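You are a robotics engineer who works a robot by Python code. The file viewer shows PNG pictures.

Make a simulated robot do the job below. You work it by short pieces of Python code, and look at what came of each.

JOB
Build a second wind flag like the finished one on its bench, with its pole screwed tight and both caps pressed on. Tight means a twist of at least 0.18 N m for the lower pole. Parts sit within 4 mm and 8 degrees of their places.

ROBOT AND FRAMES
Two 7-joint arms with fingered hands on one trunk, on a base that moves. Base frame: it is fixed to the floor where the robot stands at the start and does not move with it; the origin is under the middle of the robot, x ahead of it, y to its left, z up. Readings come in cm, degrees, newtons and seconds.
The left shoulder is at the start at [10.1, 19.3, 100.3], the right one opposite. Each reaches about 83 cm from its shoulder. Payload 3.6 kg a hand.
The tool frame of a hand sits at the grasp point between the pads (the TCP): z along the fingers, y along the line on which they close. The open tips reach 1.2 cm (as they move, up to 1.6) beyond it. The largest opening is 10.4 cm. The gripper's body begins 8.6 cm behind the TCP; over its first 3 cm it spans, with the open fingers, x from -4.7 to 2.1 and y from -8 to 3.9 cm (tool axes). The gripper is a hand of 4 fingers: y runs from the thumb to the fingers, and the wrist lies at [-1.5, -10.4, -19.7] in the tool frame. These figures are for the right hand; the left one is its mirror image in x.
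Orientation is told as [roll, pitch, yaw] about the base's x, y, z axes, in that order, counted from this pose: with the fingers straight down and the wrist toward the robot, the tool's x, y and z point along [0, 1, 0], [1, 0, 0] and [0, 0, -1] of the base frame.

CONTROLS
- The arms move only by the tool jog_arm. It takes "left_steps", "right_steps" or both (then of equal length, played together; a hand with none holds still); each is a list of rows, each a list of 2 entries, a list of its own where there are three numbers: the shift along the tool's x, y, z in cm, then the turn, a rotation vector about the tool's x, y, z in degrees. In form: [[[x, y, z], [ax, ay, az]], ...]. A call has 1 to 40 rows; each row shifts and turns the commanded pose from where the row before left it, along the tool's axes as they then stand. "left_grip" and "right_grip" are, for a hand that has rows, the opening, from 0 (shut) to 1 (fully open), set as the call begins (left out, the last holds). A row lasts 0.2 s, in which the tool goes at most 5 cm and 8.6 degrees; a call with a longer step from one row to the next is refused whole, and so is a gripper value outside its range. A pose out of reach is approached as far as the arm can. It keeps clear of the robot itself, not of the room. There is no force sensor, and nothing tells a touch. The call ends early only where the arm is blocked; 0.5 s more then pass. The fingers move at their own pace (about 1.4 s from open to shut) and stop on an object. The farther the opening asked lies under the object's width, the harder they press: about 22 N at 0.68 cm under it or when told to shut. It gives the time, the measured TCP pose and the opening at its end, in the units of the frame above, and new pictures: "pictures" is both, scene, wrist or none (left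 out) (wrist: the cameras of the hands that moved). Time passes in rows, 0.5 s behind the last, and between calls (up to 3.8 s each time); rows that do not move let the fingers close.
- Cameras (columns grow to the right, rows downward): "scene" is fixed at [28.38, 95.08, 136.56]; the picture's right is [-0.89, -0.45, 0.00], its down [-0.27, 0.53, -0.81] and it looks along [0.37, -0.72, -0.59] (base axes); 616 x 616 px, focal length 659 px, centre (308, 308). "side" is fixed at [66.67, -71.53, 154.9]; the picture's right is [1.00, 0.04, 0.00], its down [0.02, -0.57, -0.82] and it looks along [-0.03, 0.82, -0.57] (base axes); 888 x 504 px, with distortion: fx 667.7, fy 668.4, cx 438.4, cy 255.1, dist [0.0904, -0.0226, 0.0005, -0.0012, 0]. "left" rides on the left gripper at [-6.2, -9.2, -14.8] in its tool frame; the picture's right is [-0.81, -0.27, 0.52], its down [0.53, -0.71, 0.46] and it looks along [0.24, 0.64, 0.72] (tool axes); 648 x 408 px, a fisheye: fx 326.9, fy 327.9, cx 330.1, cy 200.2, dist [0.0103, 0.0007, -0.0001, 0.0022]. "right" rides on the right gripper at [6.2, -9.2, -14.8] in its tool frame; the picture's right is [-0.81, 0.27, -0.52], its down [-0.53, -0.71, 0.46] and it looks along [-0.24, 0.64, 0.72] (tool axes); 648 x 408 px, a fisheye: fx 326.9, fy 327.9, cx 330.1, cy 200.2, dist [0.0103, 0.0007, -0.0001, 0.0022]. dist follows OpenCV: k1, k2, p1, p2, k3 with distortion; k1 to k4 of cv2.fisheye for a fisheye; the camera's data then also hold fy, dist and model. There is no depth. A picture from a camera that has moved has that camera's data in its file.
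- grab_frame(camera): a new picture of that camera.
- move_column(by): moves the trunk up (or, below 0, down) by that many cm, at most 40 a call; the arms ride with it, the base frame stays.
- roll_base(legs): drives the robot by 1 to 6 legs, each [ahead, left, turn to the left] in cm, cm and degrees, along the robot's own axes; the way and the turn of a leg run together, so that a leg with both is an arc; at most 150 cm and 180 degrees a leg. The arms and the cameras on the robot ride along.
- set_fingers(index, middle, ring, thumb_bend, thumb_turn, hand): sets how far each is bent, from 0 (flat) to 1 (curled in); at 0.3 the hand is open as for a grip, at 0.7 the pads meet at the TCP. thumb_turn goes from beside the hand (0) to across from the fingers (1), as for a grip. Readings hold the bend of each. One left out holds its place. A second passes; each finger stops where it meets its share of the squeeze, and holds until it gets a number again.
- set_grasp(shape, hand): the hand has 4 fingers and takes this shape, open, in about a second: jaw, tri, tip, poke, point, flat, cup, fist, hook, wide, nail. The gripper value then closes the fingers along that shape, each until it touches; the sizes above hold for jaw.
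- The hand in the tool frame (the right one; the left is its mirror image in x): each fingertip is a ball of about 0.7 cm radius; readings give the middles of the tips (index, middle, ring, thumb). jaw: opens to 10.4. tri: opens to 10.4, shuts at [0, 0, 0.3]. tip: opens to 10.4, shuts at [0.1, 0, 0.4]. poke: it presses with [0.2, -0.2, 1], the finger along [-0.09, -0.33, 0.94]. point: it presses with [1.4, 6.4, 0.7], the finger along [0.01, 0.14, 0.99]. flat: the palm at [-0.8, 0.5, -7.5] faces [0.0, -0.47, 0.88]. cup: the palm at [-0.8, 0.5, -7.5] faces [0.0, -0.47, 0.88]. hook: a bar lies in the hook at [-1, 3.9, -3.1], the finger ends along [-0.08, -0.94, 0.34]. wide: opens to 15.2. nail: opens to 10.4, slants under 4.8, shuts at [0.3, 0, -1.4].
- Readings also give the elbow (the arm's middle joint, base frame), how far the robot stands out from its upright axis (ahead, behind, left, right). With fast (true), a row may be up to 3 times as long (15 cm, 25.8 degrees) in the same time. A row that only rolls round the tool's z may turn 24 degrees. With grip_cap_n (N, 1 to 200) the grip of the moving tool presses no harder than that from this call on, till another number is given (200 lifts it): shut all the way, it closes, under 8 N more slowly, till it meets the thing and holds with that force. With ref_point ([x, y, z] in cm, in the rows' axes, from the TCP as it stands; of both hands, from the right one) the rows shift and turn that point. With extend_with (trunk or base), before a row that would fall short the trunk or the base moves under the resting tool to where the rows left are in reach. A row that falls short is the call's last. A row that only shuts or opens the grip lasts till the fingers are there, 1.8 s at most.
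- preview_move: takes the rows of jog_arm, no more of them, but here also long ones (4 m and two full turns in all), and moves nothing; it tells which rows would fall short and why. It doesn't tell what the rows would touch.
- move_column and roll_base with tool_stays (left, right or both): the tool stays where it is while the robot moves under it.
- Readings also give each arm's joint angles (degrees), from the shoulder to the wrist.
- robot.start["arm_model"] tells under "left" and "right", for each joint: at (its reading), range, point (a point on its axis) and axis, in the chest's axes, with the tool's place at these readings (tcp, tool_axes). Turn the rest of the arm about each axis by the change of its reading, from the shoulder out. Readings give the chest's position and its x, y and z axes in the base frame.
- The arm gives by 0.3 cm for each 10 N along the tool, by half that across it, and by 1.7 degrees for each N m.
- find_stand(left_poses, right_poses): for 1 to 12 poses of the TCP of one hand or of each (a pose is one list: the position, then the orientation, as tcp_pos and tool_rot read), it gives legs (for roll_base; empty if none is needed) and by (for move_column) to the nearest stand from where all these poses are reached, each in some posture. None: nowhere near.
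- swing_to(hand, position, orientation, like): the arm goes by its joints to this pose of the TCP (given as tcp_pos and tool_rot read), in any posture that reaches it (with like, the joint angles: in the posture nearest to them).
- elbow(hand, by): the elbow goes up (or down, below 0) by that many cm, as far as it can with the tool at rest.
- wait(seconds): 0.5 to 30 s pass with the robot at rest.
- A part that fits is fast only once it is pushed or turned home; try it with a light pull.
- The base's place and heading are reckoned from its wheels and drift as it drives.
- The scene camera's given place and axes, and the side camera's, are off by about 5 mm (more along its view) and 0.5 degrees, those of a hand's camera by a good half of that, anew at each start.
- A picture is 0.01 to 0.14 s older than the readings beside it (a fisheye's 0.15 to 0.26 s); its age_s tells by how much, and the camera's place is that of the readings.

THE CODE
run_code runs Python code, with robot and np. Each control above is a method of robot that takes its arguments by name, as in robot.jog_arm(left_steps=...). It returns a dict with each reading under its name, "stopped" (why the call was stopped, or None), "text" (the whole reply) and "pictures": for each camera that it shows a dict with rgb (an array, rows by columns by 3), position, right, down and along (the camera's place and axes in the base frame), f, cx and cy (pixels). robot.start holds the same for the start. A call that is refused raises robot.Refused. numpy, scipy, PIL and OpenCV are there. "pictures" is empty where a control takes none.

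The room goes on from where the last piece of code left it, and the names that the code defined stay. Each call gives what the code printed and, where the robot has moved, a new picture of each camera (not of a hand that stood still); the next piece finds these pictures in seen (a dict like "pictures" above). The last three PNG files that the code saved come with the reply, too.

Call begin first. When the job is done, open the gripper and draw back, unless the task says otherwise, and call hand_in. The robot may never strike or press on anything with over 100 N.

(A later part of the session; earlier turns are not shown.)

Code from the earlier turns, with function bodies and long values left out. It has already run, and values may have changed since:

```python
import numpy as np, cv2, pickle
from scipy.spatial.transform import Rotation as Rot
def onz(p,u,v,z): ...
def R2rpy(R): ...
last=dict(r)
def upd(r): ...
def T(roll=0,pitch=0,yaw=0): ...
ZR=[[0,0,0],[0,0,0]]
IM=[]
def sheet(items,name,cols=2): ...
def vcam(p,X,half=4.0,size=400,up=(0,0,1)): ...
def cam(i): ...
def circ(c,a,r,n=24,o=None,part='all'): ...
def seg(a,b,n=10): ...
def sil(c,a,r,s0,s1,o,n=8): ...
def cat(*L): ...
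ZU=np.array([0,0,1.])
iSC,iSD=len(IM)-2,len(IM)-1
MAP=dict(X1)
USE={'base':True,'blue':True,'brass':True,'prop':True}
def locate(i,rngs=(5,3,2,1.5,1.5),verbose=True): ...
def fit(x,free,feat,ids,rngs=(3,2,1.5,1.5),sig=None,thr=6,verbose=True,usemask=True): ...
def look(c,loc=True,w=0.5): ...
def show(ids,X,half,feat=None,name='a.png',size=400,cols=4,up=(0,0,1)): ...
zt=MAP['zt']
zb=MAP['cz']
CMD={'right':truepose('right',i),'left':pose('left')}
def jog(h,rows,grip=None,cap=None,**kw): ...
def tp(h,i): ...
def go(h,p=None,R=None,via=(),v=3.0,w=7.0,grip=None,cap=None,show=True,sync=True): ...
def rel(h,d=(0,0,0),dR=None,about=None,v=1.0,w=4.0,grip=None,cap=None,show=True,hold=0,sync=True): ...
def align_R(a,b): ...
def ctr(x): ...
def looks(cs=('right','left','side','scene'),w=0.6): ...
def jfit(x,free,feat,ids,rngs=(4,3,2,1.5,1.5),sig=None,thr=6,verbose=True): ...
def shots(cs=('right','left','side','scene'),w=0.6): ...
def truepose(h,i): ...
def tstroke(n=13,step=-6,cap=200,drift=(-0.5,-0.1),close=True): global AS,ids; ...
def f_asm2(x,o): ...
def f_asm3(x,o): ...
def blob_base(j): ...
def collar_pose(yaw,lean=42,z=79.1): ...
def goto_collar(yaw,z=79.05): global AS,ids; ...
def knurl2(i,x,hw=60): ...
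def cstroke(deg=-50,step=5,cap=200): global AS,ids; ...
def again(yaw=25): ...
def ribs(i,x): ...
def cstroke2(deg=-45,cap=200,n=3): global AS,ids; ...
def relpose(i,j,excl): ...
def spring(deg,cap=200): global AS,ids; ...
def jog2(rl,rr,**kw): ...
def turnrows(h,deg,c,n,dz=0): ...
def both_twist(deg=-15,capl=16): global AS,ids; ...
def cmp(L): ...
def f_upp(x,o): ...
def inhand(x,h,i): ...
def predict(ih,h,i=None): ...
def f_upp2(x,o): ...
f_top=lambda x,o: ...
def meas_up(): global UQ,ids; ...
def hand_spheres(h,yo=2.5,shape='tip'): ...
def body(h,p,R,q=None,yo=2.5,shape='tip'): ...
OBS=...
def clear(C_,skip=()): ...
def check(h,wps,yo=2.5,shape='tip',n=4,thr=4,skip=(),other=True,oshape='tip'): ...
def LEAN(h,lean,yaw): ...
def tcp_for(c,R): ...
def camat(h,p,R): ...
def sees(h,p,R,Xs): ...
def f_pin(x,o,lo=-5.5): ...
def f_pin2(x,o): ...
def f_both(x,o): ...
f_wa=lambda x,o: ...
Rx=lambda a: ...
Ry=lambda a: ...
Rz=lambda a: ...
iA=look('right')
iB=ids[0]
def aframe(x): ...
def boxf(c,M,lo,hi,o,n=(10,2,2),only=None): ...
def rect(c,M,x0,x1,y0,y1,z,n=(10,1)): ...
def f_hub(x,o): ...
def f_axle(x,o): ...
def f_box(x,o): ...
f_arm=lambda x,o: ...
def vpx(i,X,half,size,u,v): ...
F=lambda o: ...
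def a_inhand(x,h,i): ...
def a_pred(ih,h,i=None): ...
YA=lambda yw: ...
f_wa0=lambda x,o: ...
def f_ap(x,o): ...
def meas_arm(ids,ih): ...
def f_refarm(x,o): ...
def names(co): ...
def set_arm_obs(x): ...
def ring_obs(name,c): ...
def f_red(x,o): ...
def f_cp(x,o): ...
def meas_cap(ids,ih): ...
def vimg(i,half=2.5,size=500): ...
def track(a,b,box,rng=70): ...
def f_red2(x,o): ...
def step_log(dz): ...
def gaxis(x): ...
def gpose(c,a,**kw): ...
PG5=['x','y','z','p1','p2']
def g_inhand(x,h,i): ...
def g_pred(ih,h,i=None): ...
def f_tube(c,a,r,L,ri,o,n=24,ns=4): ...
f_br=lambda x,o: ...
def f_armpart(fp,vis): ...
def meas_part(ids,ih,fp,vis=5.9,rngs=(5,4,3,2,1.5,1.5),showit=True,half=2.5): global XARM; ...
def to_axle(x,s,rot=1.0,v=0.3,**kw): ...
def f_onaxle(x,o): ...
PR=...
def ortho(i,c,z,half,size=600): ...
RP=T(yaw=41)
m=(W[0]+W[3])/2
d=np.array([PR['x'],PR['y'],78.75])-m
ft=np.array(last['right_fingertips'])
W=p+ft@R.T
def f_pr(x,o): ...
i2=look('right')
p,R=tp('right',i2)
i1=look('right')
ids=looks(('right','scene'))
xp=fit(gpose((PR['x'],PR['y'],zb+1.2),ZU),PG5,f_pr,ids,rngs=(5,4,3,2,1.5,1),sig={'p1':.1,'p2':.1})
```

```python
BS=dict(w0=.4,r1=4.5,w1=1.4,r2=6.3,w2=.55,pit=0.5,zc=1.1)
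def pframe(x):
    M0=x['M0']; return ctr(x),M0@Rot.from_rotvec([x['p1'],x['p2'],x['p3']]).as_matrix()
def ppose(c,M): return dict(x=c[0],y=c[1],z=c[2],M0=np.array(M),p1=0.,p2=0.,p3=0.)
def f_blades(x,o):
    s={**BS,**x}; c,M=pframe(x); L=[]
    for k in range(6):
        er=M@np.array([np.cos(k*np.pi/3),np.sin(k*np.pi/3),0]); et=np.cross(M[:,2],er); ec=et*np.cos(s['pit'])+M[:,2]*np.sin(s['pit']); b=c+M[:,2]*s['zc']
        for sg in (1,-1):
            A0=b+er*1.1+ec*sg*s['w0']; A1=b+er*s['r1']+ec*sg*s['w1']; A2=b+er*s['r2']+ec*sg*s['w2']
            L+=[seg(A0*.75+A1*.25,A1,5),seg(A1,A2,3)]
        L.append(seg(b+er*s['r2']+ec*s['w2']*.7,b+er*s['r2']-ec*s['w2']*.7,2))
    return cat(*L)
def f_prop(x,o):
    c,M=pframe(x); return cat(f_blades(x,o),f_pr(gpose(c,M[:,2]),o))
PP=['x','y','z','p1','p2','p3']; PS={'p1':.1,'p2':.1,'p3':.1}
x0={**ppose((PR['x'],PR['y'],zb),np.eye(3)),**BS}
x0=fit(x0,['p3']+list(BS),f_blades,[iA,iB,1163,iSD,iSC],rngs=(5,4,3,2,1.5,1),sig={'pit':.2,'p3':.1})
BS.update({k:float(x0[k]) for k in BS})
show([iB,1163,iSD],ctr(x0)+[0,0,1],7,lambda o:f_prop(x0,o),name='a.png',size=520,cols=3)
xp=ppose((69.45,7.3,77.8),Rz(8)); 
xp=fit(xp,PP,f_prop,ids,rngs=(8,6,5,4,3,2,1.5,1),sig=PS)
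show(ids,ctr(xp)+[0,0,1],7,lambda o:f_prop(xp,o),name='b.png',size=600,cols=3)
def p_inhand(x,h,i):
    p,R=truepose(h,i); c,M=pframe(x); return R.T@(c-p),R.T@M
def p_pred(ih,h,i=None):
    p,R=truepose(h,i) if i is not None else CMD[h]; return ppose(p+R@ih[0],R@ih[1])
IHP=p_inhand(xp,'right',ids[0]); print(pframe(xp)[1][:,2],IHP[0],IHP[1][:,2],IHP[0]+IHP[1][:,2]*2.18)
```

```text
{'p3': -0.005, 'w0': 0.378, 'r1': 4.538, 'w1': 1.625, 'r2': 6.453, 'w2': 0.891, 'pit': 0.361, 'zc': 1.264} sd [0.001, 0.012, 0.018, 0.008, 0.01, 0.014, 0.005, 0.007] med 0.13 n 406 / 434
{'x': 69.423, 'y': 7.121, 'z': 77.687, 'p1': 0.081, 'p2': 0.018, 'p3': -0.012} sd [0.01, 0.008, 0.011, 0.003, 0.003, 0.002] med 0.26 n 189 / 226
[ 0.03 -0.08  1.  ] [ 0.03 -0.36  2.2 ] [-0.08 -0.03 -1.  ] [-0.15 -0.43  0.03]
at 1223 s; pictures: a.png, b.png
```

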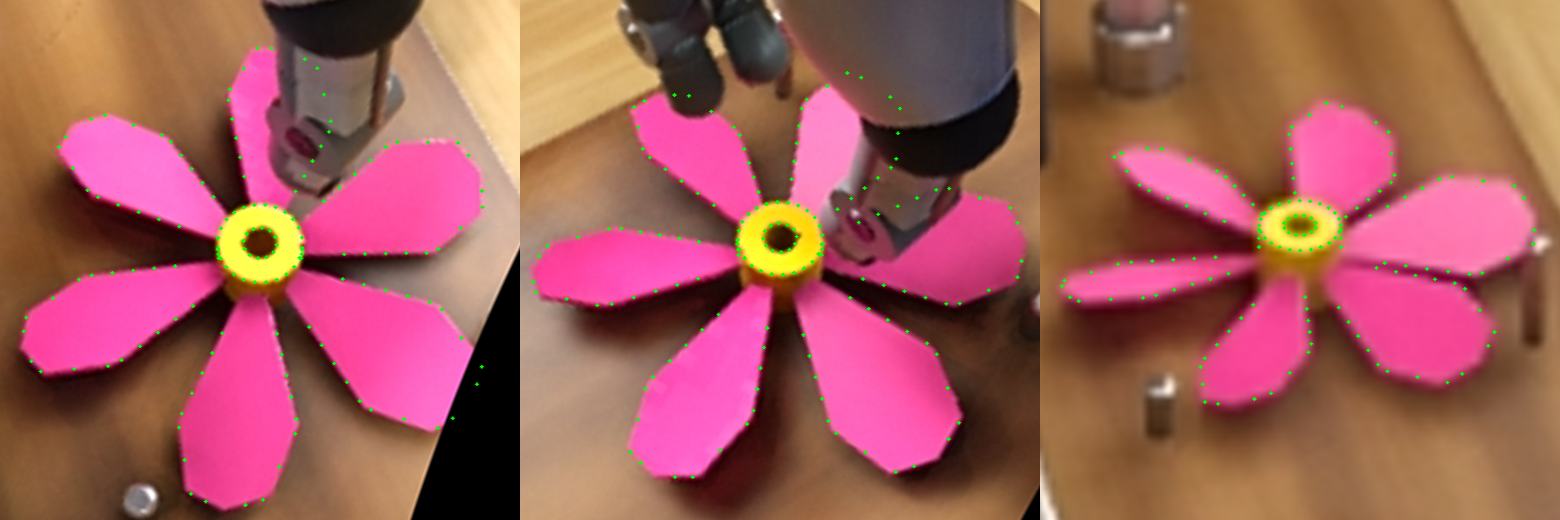

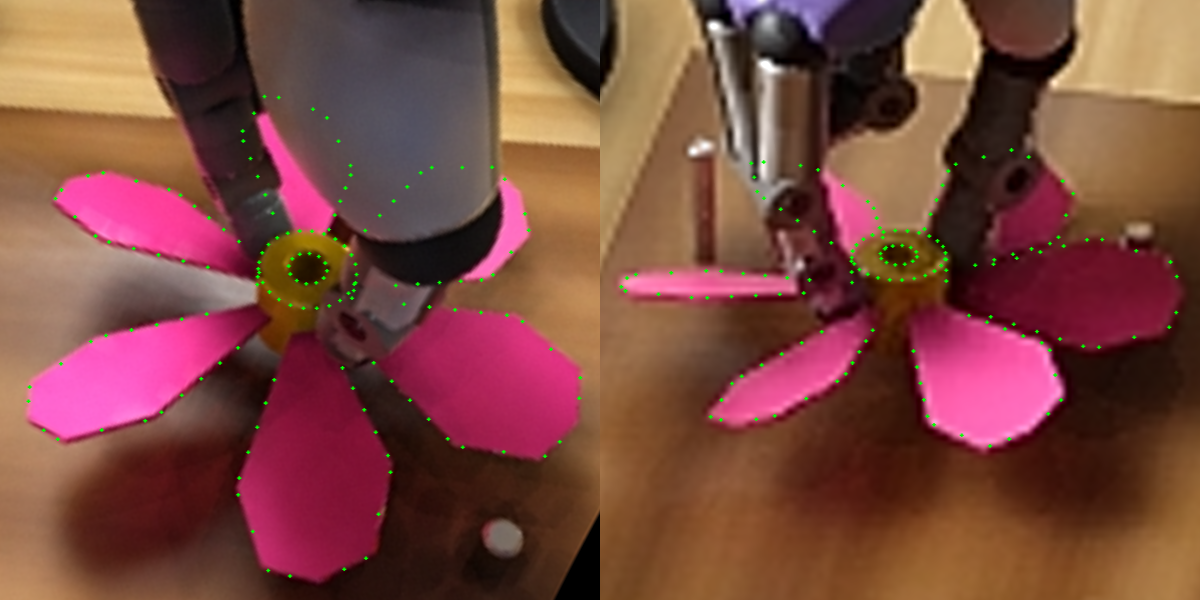

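```python
def chk_prop(cs=('right','side','scene')):
    global IHP
    ids=looks(cs); x=jfit(p_pred(IHP,'right',ids[0]),PP,f_prop,ids,rngs=(6,5,4,3,2,1.5),sig=PS,verbose=False); ih=p_inhand(x,'right',ids[0])
    print('in hand',ih[0],ih[1][:,2],'top',ih[0]+ih[1][:,2]*2.18,'w',last['right_gripper_width']); IHP=ih
    show(ids,ctr(x),7.5,lambda o:f_prop(x,o),name='a.png',size=500,cols=4); return x,ids
upd(robot.wait(seconds=5)); xp,ids=chk_prop(('right','scene'))
go('right',(70,3,83),T(yaw=25),v=1.0,w=3)
go('right',(72,-8,85),T(roll=30),v=1.2,w=3.5)
xp,ids=chk_prop()
```

```text
loc 1177 right [-0.16  0.06 -0.09 -0.09 -0.23  0.24] n 153 / 172
in hand [ 0.03 -0.36  2.2 ] [-0.08 -0.03 -1.  ] top [-0.15 -0.43  0.03] w 1.45
right p [69.93  3.12 82.74] rpy [-0.6 -0.1 25.1] w 1.41 q [ 92.3  35.3 -72.4 122.2  38.  -80.8  54.9] elb [ 53.7  -29.84  97.6 ]
right p [71.95 -8.01 84.8 ] rpy [30.  -0.3  0. ] w 1.48 q [ 76.7  62.9 -55.5 124.5  50.3 -51.8  71. ] elb [ 42.43 -40.98 100.02]
loc 1179 right [-0.02  0.02 -0.08 -0.05 -0.11  0.18] n 141 / 172
in hand [-0.2  -0.44  2.41] [-0.05  0.07 -1.  ] top [-0.31 -0.28  0.24] w 1.48
at 1234 s; pictures: scene, right, side, a.png
```

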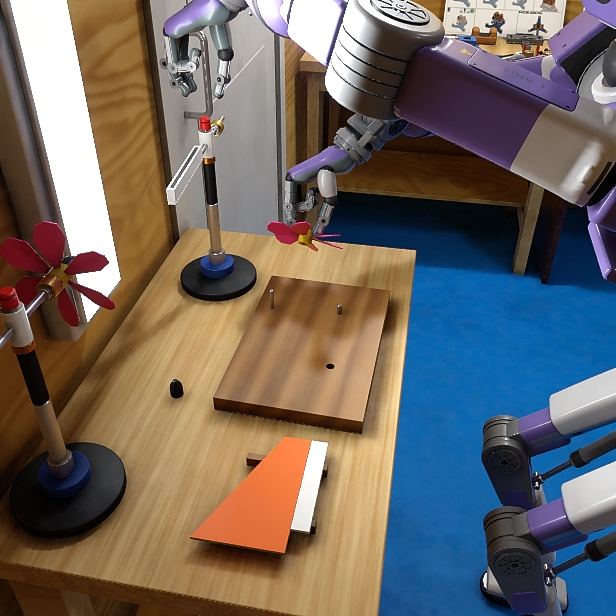

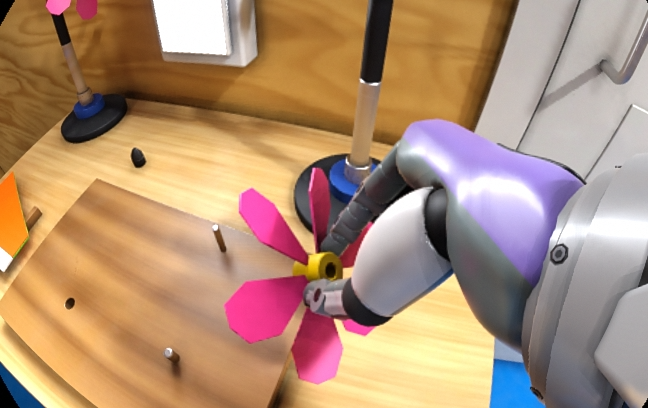

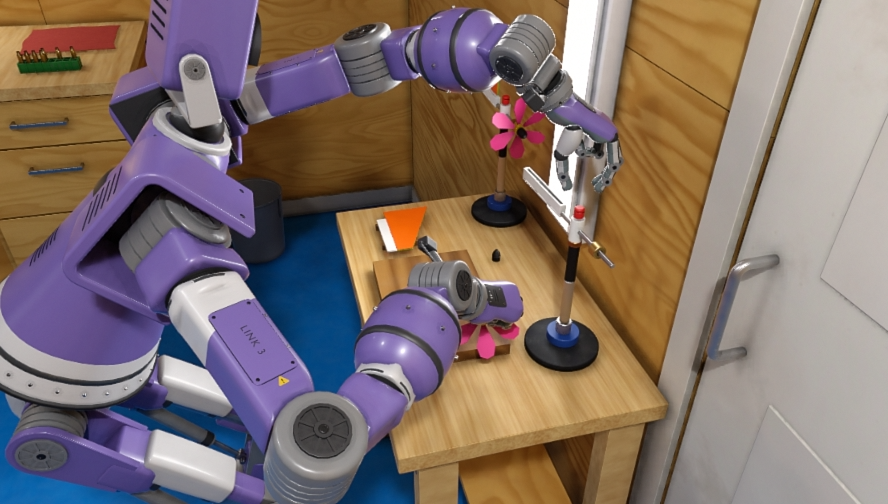

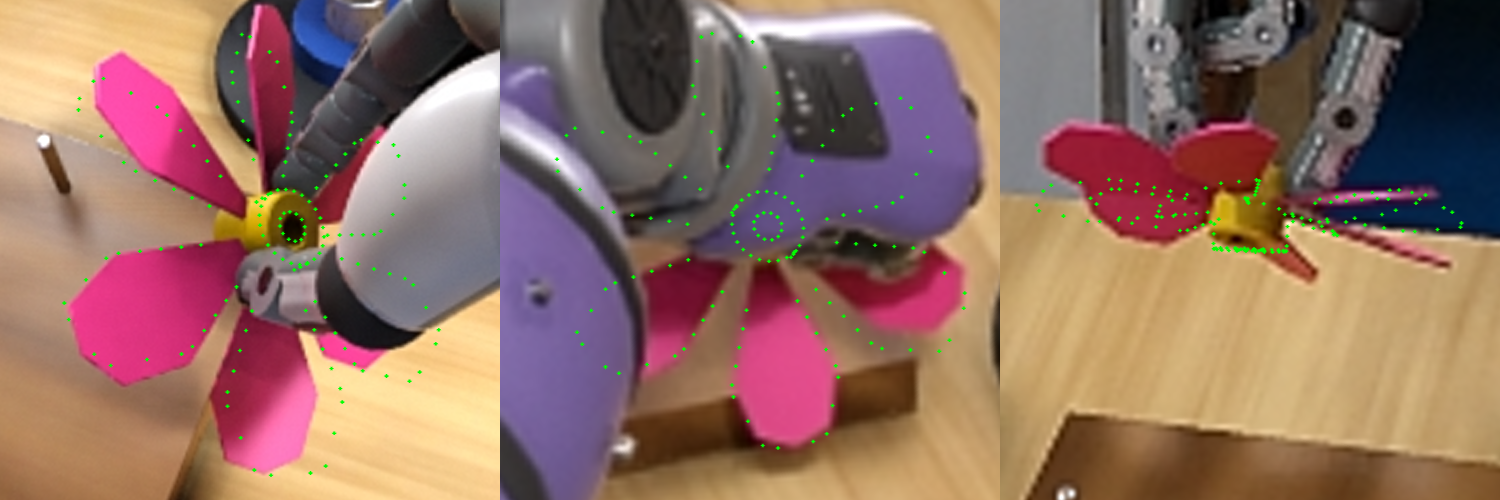

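```python
print({k:(round(float(v),2) if np.isscalar(v) else v) for k,v in MAP.items()})
p,R=truepose('right',ids[0])
best=None
for t in (-10,-18,-26):
    M=R@Ry(t)@IHP[1]; c=p+R@np.array([-.1,-.35,.1])-M[:,2]*2.18
    x=fit(ppose(c,M),PP,f_prop,[ids[0],ids[2]],rngs=(9,7,6,5,4,3,2,1.5),sig={'p1':.2,'p2':.2,'p3':.2})
    ih=p_inhand(x,'right',ids[0]); print(t,ih[0],ih[1][:,2],ih[0]+ih[1][:,2]*2.18)
for t in (10,18,26):
    M=R@Ry(t)@IHP[1]; c=p+R@np.array([-.1,-.35,.1])-M[:,2]*2.18
    x=fit(ppose(c,M),PP,f_prop,[ids[0],ids[2]],rngs=(9,7,6,5,4,3,2,1.5),sig={'p1':.2,'p2':.2,'p3':.2})
    ih=p_inhand(x,'right',ids[0]); print(t,ih[0],ih[1][:,2],ih[0]+ih[1][:,2]*2.18)
```

```text
{'zt': 74.12, 'bx': 86.64, 'by': -7.11, 'bR': 6.45, 'bh': 1.22, 'rx': 90.88, 'ry': 39.31, 'lx': 66.06, 'ly': -15.78, 'lR': 2.78, 'lh': 1.53, 'lr': 0.54, 'sx': 73.37, 'sy': -19.02, 'sR': 1.08, 'sh': 1.5, 'px': 69.56, 'py': 7.29, 'pz': 78.61, 'pR': 0.41, 'qx': 67.77, 'qy': 18.06, 'qz': 87.4, 'qR': 0.55, 'c1x': 77.42, 'c1y': -5.5, 'c2x': 57.39, 'c2y': -5.45, 'c3x': 57.51, 'c3y': 24.61, 'c4x': 77.45, 'c4y': 24.52, 'cz': 76.46, 't1x': 98.0, 't1y': -23.72, 't2x': 53.66, 't2y': -23.71, 't3x': 53.95, 't3y': 49.11, 't4x': 97.99, 't4y': 48.99, 'sr': 0.42}
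{'x': 71.561, 'y': -7.071, 'z': 82.37, 'p1': 0.073, 'p2': 0.15, 'p3': 0.017} sd [0.014, 0.011, 0.016, 0.004, 0.003, 0.003] med 0.53 n 95 / 180
-10 [-0.4  -0.31  2.7 ] [-0.03  0.15 -0.99] [-0.46  0.01  0.54]
{'x': 71.603, 'y': -7.076, 'z': 82.187, 'p1': 0.131, 'p2': 0.103, 'p3': -0.07} sd [0.015, 0.012, 0.014, 0.005, 0.004, 0.004] med 0.57 n 89 / 170
-18 [-0.5  -0.27  2.85] [ 0.09  0.07 -0.99] [-0.29 -0.12  0.69]
{'x': 71.637, 'y': -7.445, 'z': 82.601, 'p1': 0.246, 'p2': -0.088, 'p3': 0.039} sd [0.013, 0.013, 0.015, 0.004, 0.005, 0.003] med 0.48 n 93 / 163
-26 [-0.61 -0.23  2.31] [ 0.25 -0.14 -0.96] [-0.07 -0.54  0.22]
{'x': 71.606, 'y': -6.668, 'z': 83.09, 'p1': 0.142, 'p2': -0.067, 'p3': 0.075} sd [0.01, 0.008, 0.011, 0.003, 0.002, 0.002] med 0.32 n 168 / 232
10 [ 0.3  -0.26  2.28] [-0.3  -0.06 -0.95] [-0.35 -0.4   0.2 ]
{'x': 71.607, 'y': -6.666, 'z': 83.092, 'p1': 0.027, 'p2': -0.148, 'p3': 0.075} sd [0.01, 0.008, 0.011, 0.003, 0.002, 0.002] med 0.33 n 169 / 233
18 [ 0.31 -0.26  2.28] [-0.3  -0.06 -0.95] [-0.34 -0.4   0.2 ]
{'x': 71.606, 'y': -6.666, 'z': 83.093, 'p1': -0.086, 'p2': -0.227, 'p3': 0.074} sd [0.01, 0.008, 0.011, 0.003, 0.002, 0.002] med 0.35 n 167 / 232
26 [ 0.31 -0.26  2.28] [-0.3  -0.06 -0.95] [-0.35 -0.4   0.2 ]
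at 1234 s; pictures: none, as the robot has not moved
```

```python
IHP=ih
Rl=align_R(T()@IHP[1][:,2],ZU)@T(); print(R2rpy(Rl))
PT_=np.array([68.0,-15.6,zt])
pl=PT_-Rl@IHP[0]
check('right',[(pl+[0,0,6],Rl),(pl,Rl)],yo=1.8,thr=5,oshape='tri')
go('right',pl+[0,0,1.0],Rl,via=[(pl+[0,0,6],Rl)],v=1.0,w=3.5)
ids=shots(('right','side','scene'))
```

```text
[-17.49   3.61  -0.56]
[ 68.41 -15.21  82.36] q [ 90.  53. -71. 130.  33. -99.  62.] err 0.01 {}
[ 68.41 -15.21  76.36] q [ 84.  52. -76. 125.  25. -93.  64.] err 0.00 {'table': (1.0, 0)}
right p [ 68.41 -15.11  77.15] rpy [-17.9   3.4  -0.6] w 1.42 q [ 85.4  51.5 -75.5 126.3  25.6 -94.4  64.1] elb [ 47.88 -36.71  97.81]
at 1239 s; pictures: scene, right, side
```

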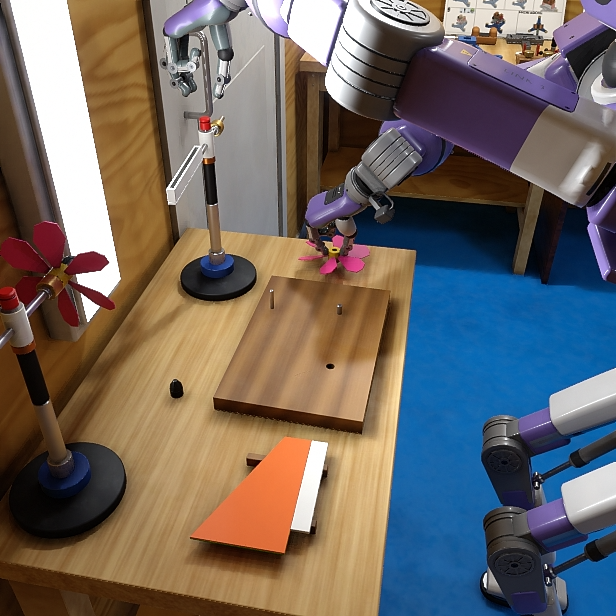

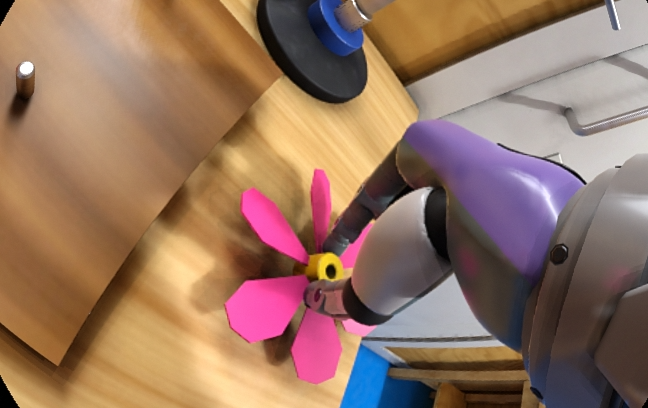

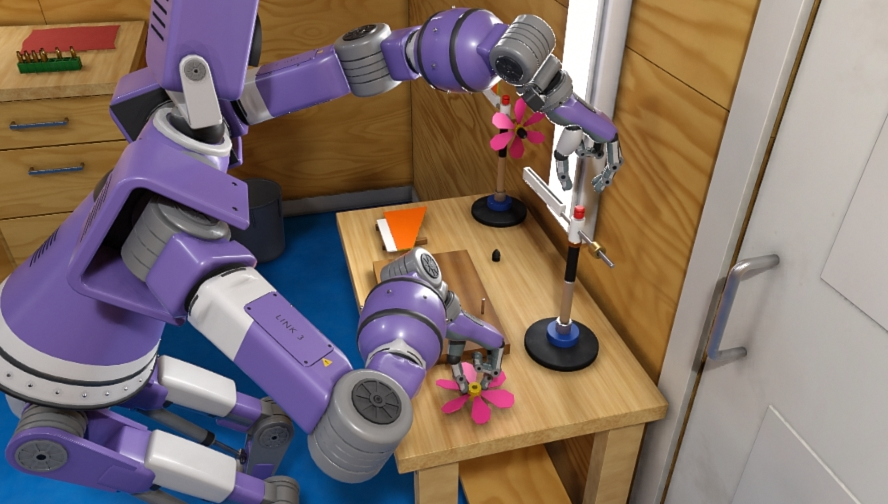

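```python
BC0=np.array([[MAP['c%dx'%k],MAP['c%dy'%k],MAP['cz']] for k in (1,2,3,4)]); BCm=BC0.mean(0)
def bcorn(x): return (BC0-BCm)@Rz(np.degrees(x['t'])).T+BCm+[x['dx'],x['dy'],0]
def f_board(x,o):
    cs=bcorn(x); return cat(*[seg(cs[k],cs[(k+1)%4],20) for k in range(4)])
def refit_board(isc,x0):
    "isc: scene / side picture ids, which keep their earlier calibration"
    for i in isc: IM[i]['e']=IM[{'scene':1165,'side':1164}[IM[i]['cam']]]['e'].copy()
    x=fit(x0,['dx','dy','t'],f_board,isc,rngs=(8,6,4,3,2,1.5,1),sig={'t':.1,'dx':2,'dy':2})
    for k,cn in enumerate(bcorn(x)): MAP['c%dx'%(k+1)]=cn[0]; MAP['c%dy'%(k+1)]=cn[1]
    return x
cs_=cam(1165); print([onz(cs_,u,v,zb) for u,v in ((272,276),(390,290),(363,424),(214,400))])
XB=refit_board([ids[2]],dict(dx=0.4,dy=-1.6,t=-0.04)); print(bcorn(XB),np.degrees(XB['t']))
OBS['board']=('box',list(bcorn(XB).min(0)*[1,1,0]+[0,0,74]),list(bcorn(XB).max(0)))
pin1=Rz(np.degrees(XB['t']))@(np.array([75.1,3.5,0])-BCm*[1,1,0])+BCm*[1,1,0]+[XB['dx'],XB['dy'],0]; OBS['pin1']=('cap',list(pin1+[0,0,76]),list(pin1+[0,0,79.8]),0.4)
for i in ids: locate(i)
x=jfit(p_pred(IHP,'right',ids[0]),PP,f_prop,ids,rngs=(6,5,4,3,2,1.5),sig=PS); c,M=pframe(x); print(c,M[:,2])
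show(ids,BCm,20,lambda o:f_board(XB,o),name='a.png',size=500,cols=3)
rel('right',(0,0,zt+0.02-c[2]),align_R(M[:,2],ZU),about=c,v=0.2,show=False)
jog('right',[ZR],grip=0.27,cap=7); jog('right',[ZR]*2)
rel('right',(0,0,3),v=0.6,show=False)
ids=looks(('right','side','scene'))
xp=jfit(ppose(c*[1,1,0]+[0,0,zt],align_R(M[:,2],ZU)@M),PP,f_prop,ids,rngs=(6,5,4,3,2,1.5),sig=PS); c,M=pframe(xp); print(c,M[:,2],np.degrees(np.arctan2(M[1,0],M[0,0])))
show(ids,c+[0,0,1],7.5,lambda o:f_prop(xp,o),name='b.png',size=500,cols=3)
```

```text
[array([76.95, -6.39, 76.46]), array([57.17, -6.09, 76.46]), array([58.06, 24.41, 76.46]), array([77.79, 23.84, 76.46])]
{'dx': 0.218, 'dy': -0.927, 't': -0.031} sd [0.013, 0.018, 0.001] med 0.12 n 79 / 79
[[77.16 -6.73 76.46]
 [57.15 -6.05 76.46]
 [58.2  23.99 76.46]
 [78.13 23.27 76.46]] -1.797323356572585
loc 1182 right [ 0.02  0.07  0.04 -0.32 -0.14  0.09] n 63 / 70
loc 1183 side [-0.01 -0.03  0.01 -0.02  0.01  0.03] n 241 / 280
loc 1184 scene [-0.04 -0.07  0.01 -0.03  0.04 -0.06] n 268 / 303
{'x': 67.863, 'y': -15.653, 'z': 75.021, 'p1': 0.021, 'p2': 0.014, 'p3': -0.014} sd 0.013 med 0.19 n 880 / 1055
[ 67.86 -15.65  75.02] [-0.   -0.02  1.  ]
loc 1185 right [-0.04  0.06 -0.05 -0.25 -0.12  0.06] n 71 / 78
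{'x': 67.934, 'y': -15.624, 'z': 74.072, 'p1': -0.004, 'p2': 0.004, 'p3': -0.033} sd 0.012 med 0.13 n 969 / 1099
[ 67.93 -15.62  74.07] [0.01 0.   1.  ] -36.30215271287925
at 1244 s; pictures: scene, right, side, a.png, b.png
```

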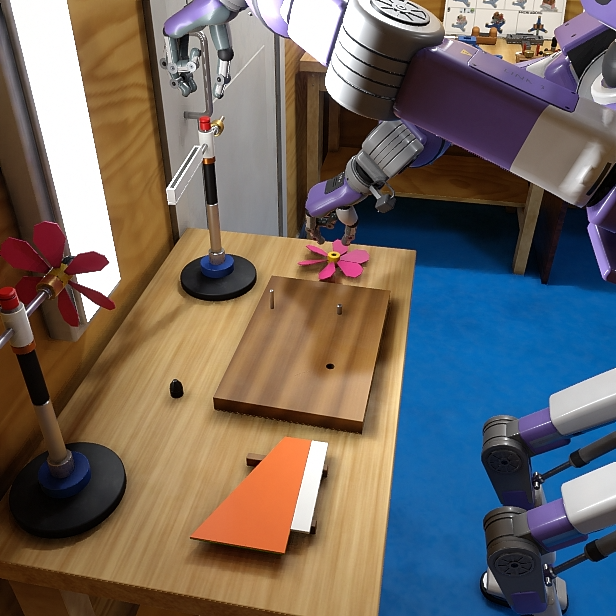

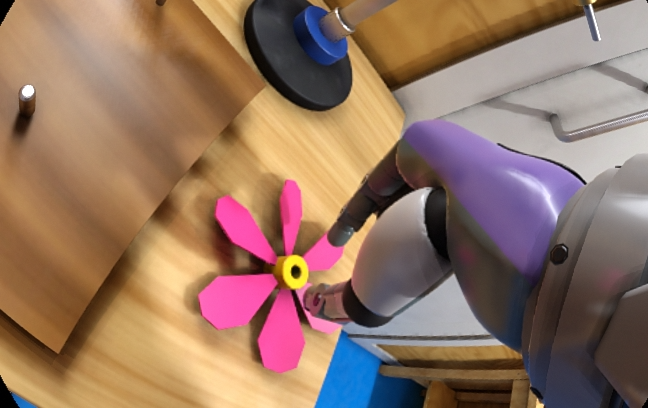

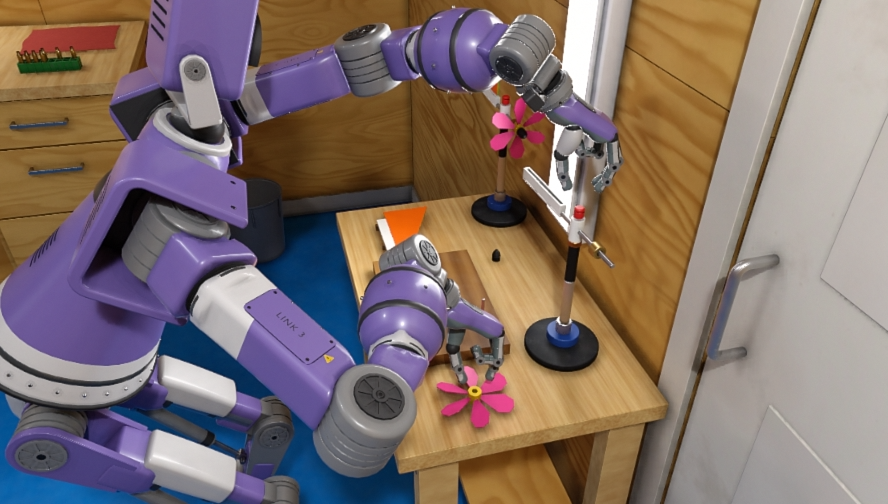

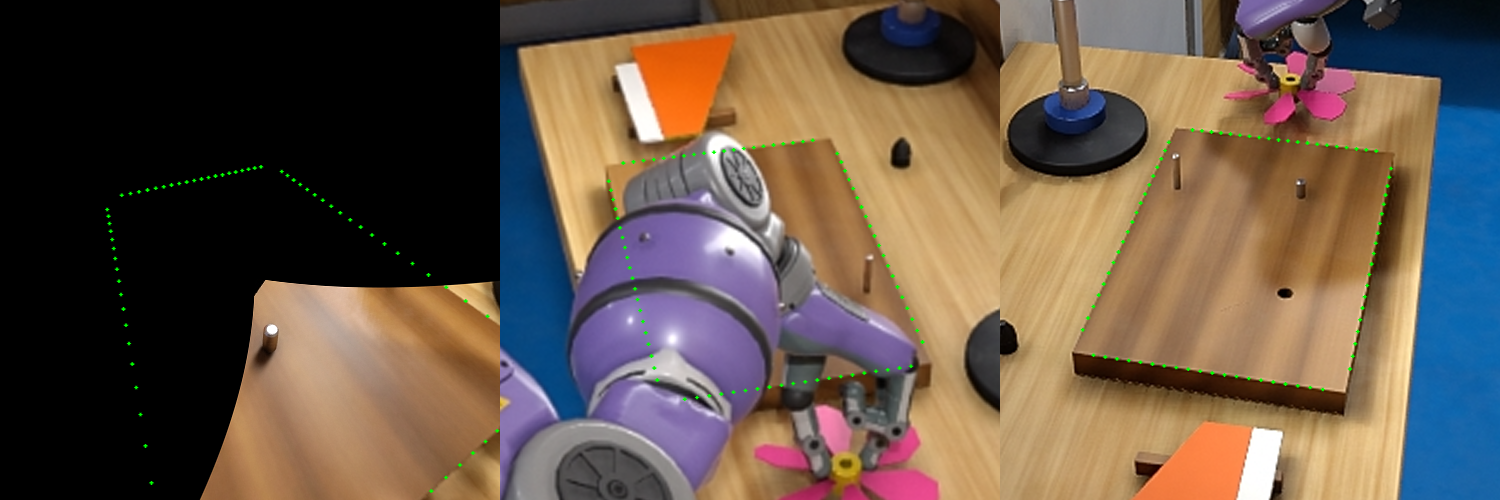

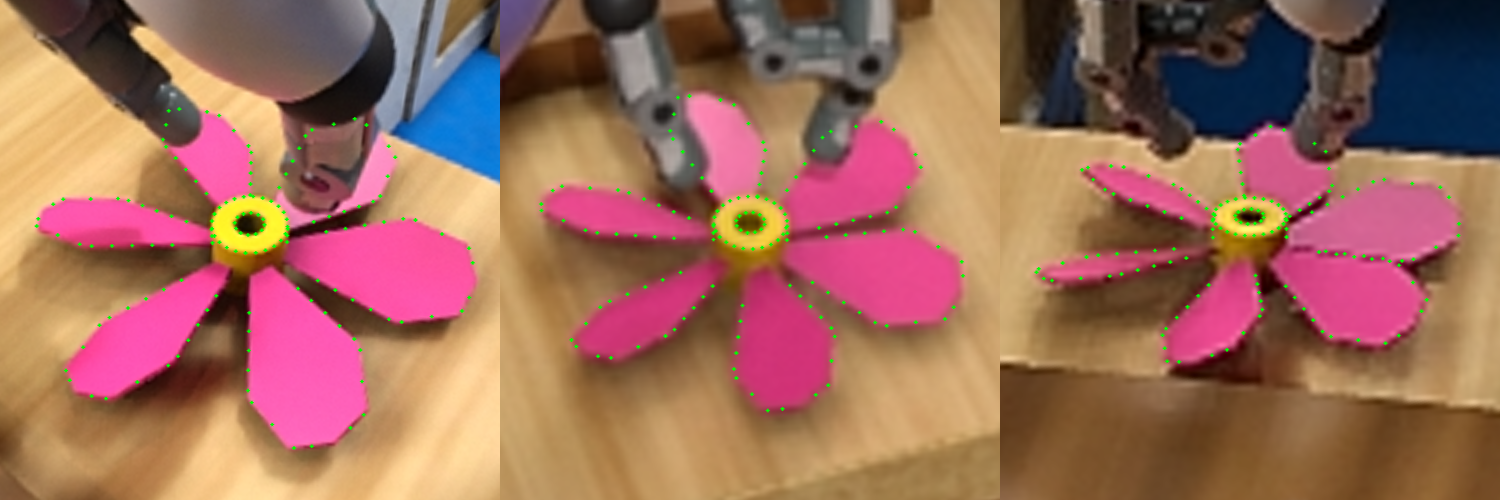

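```python
RP=T(yaw=-1.5); cp=c.copy(); ztop=zt+2.17
jog('right',[ZR],grip=0.245,cap=8)
go('right',(cp[0]+.1,cp[1]+.05,ztop+1.4),RP,via=[((cp[0],cp[1],ztop+3),RP)],v=0.6,w=4,show=False)
i0=look('right'); p,R=tp('right',i0); ft=np.array(last['right_fingertips']); W=p+ft@R.T; print(ft[[0,3]])
x=jfit(xp,PP,f_prop,[i0],sig={**PS,'x':.02,'y':.02,'z':.02}); p,R=tp('right',i0); W=p+ft@R.T
m=(W[0]+W[3])/2; d=np.array([cp[0],cp[1],ztop+.1])-m; print(d)
rel('right',d,v=0.3,show=False)
ids=looks(('right','side','scene')); p,R=tp('right',ids[0]); ft=np.array(last['right_fingertips']); W=p+ft@R.T; m=(W[0]+W[3])/2; print(W[[0,3]],m)
d=np.array([cp[0],cp[1],ztop-.33])-m
rel('right',d,v=0.12,show=False)
ids=looks(('right','side','scene')); p,R=tp('right',ids[0]); W=p+np.array(last['right_fingertips'])@R.T; print(W[[0,3]])
x=jfit(xp,PP,f_prop,ids,rngs=(6,5,4,3,2,1.5),sig=PS); print(pframe(x)[1][:,2])
show(ids,cp+[0,0,1.5],4,[W[[0,3]]],name='a.png',size=500,cols=3)
```

```text
loc 1188 right [-0.04  0.17 -0.01 -0.35 -0.08  0.05] n 94 / 95
right true [ 68.   -15.7   77.56] [-0.22  0.15 -1.88] true-cmd [-0.04 -0.12 -0.14] [-0.22  0.16 -0.38]
[[-0.04  1.99  0.42]
 [-0.01 -1.96  0.33]]
{'x': 67.939, 'y': -15.634, 'z': 74.073, 'p1': -0.011, 'p2': 0.006, 'p3': -0.032} sd 0.017 med 0.14 n 174 / 197
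right true [ 67.98 -15.7   77.56] [-0.21  0.15 -1.89] true-cmd [-0.05 -0.12 -0.13] [-0.21  0.15 -0.39]
[-0.06  0.1  -0.79]
loc 1189 right [ 0.05  0.15  0.   -0.33 -0.15  0.04] n 93 / 94
right true [ 67.96 -15.52  76.78] [-0.28  0.1  -1.91] true-cmd [-0.01 -0.05 -0.11] [-0.28  0.11 -0.41]
[[ 69.95 -15.63  76.36]
 [ 66.   -15.47  76.46]] [ 67.98 -15.55  76.41]
loc 1192 right [ 0.08  0.15 -0.04 -0.29 -0.1  -0.05] n 91 / 96
right true [ 67.79 -15.68  76.34] [-0.32  0.16 -1.9 ] true-cmd [-0.14 -0.13 -0.11] [-0.32  0.17 -0.4 ]
[[ 69.8  -15.69  75.96]
 [ 65.74 -15.59  76.04]]
{'x': 67.885, 'y': -15.721, 'z': 74.077, 'p1': 0.011, 'p2': -0.002, 'p3': -0.067} sd 0.012 med 0.14 n 927 / 1077
[-0.01 -0.01  1.  ]
at 1252 s; pictures: scene, right, side, a.png
```

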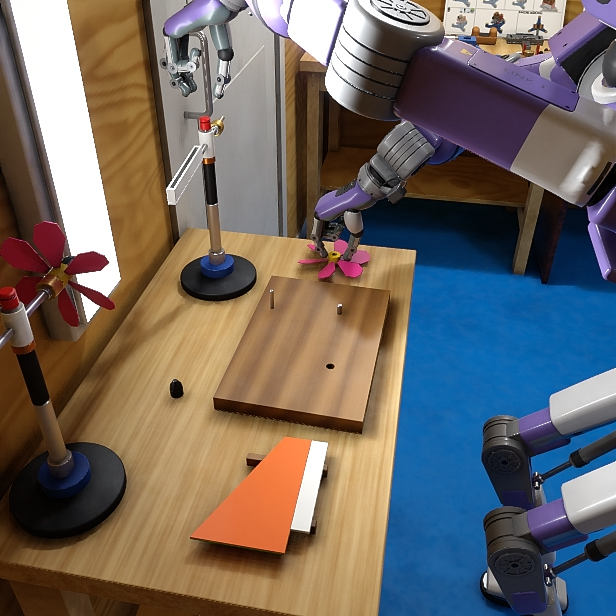

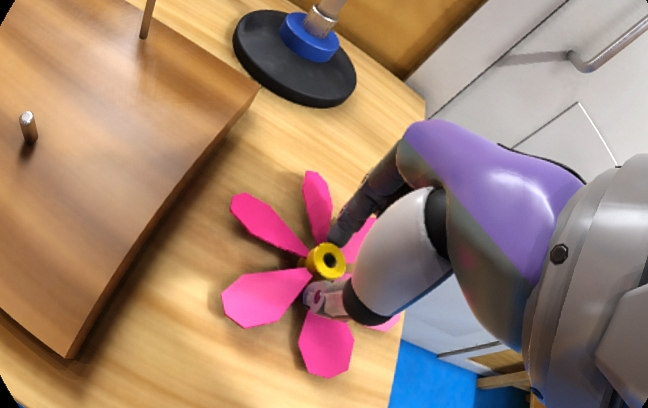

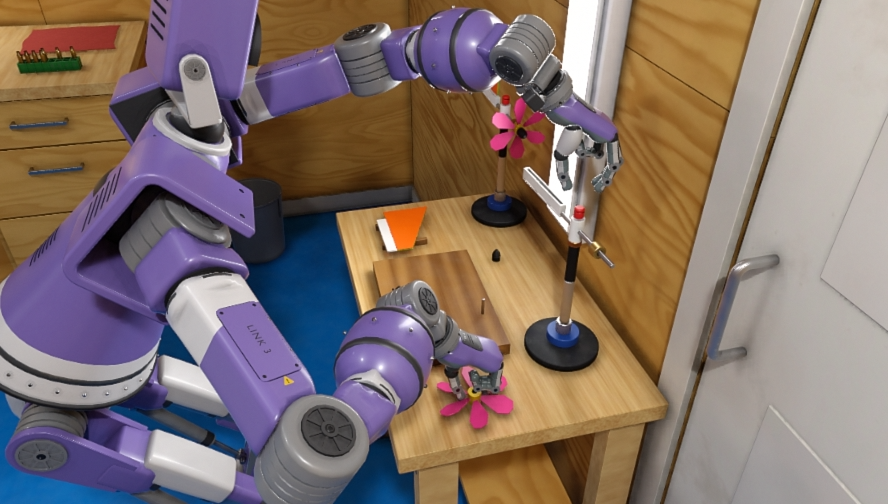

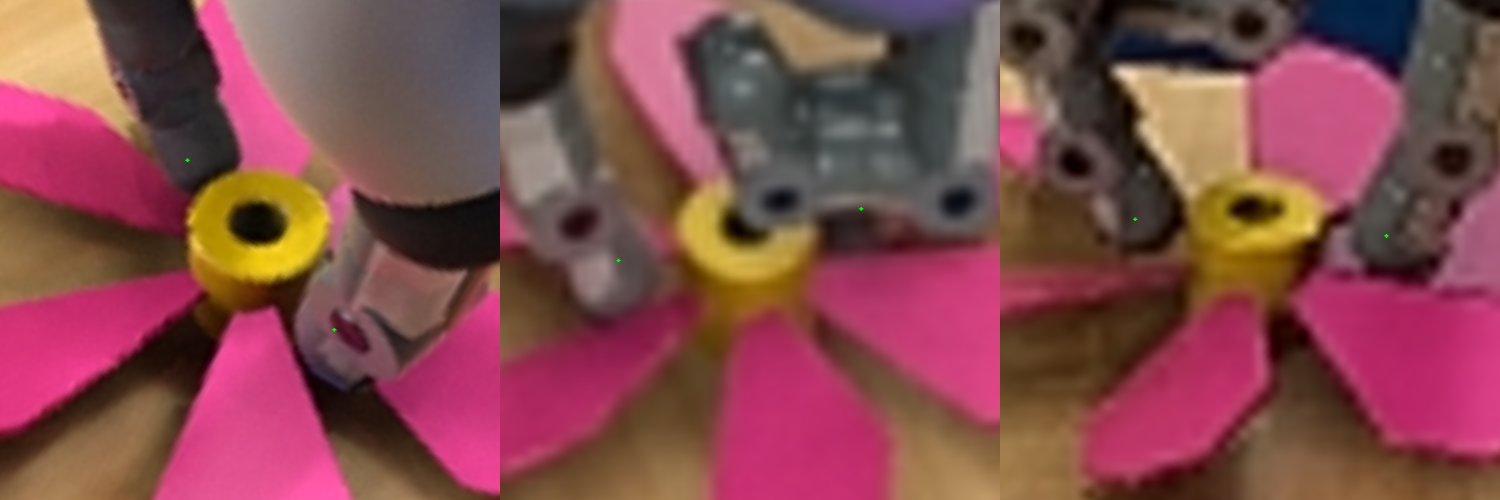

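```python
rel('right',(0.2,-0.05,-0.03),v=0.12,show=False); rel('right',(0,0,-0.07),v=0.12,show=False)
jog('right',[ZR],grip=0.0,cap=9); jog('right',[ZR]*6); print(last['right_gripper_width'],last['right_fingertips'])
i1=look('right'); x=jfit(x,PP,f_prop,[i1],rngs=(6,5,4,3,2,1.5),sig={**PS,'z':.05}); IHP=p_inhand(x,'right',i1)
rel('right',(0,0,1.2),v=0.3,show=False)
xp,ids=chk_prop()
```

```text
1.4 [[0.06, 1.64, 0.49], [-0.91, -0.35, -5.82], [-2.53, -0.52, -6.49], [-0.03, -1.58, 0.23]]
loc 1195 right [ 0.02  0.16  0.1  -0.4  -0.17 -0.01] n 92 / 94
{'x': 68.073, 'y': -15.891, 'z': 74.064, 'p1': 0.009, 'p2': 0.003, 'p3': -0.019} sd 0.03 med 0.14 n 166 / 188
loc 1196 right [ 0.02  0.02 -0.08 -0.24 -0.05  0.13] n 92 / 94
in hand [-0.07  0.05  2.25] [-0.04 -0.01 -1.  ] top [-0.16  0.04  0.07] w 1.39
at 1257 s; pictures: scene, right, side, a.png
```

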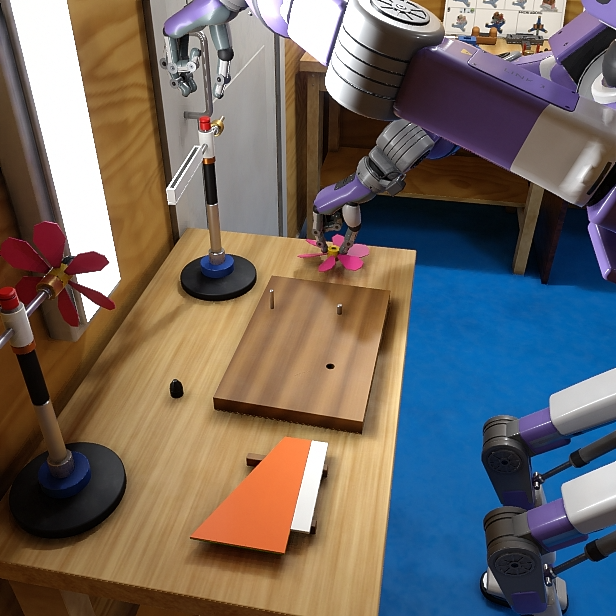

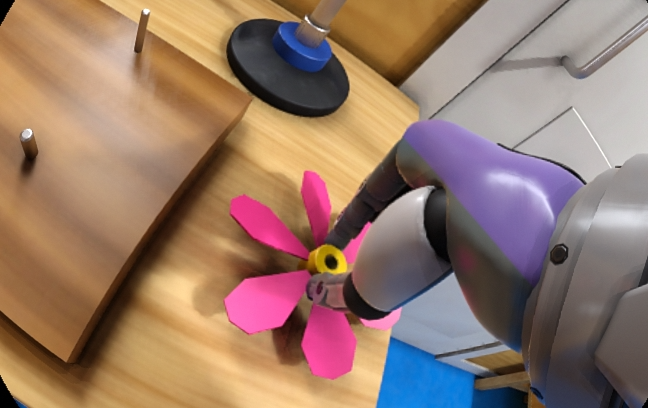

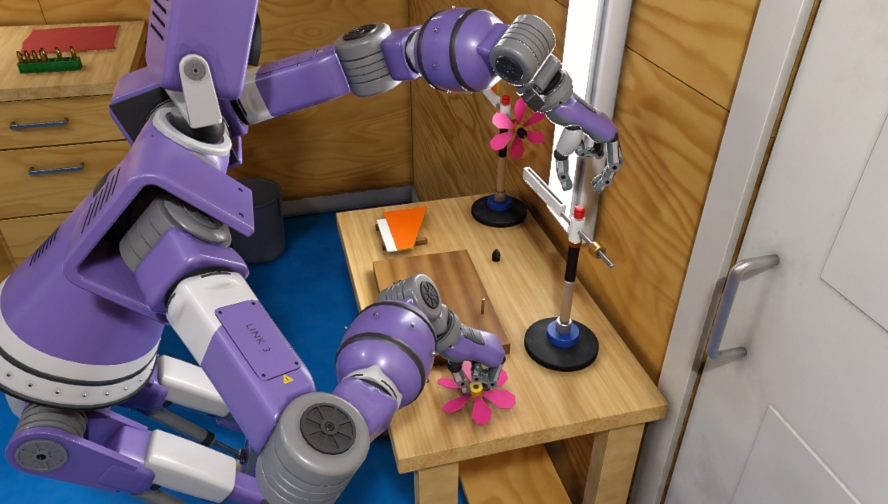

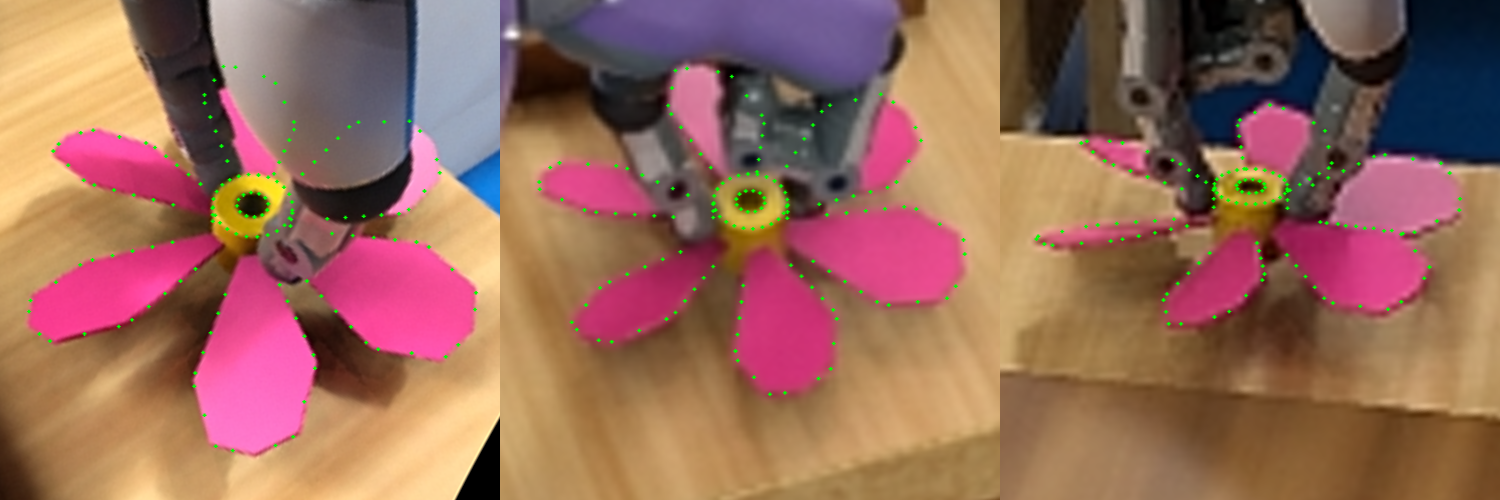

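```python
rel('right',(0,0,8),v=1.0,show=False)
go('right',(72,-16,88),T(roll=45),v=1.0,w=3)
xp,ids=chk_prop()
upd(robot.wait(seconds=3))
xp,ids=chk_prop()
```

```text
right p [ 72.   -15.89  87.98] rpy [44.6 -0.  -0.3] w 1.34 q [ 75.1  79.9 -56.6 115.9  92.1 -27.1  40.8] elb [ 36.59 -44.81 105.74]
loc 1199 right [ 0.02 -0.    0.03  0.05 -0.04  0.35] n 205 / 231
in hand [0.02 0.02 2.19] [-0.08 -0.04 -1.  ] top [-0.16 -0.07  0.02] w 1.34
loc 1202 right [ 0.    0.01  0.01  0.05 -0.03  0.34] n 205 / 232
in hand [0.06 0.   2.17] [-0.09 -0.04 -1.  ] top [-0.13 -0.08  0.  ] w 1.33
at 1268 s; pictures: scene, right, side, a.png
```

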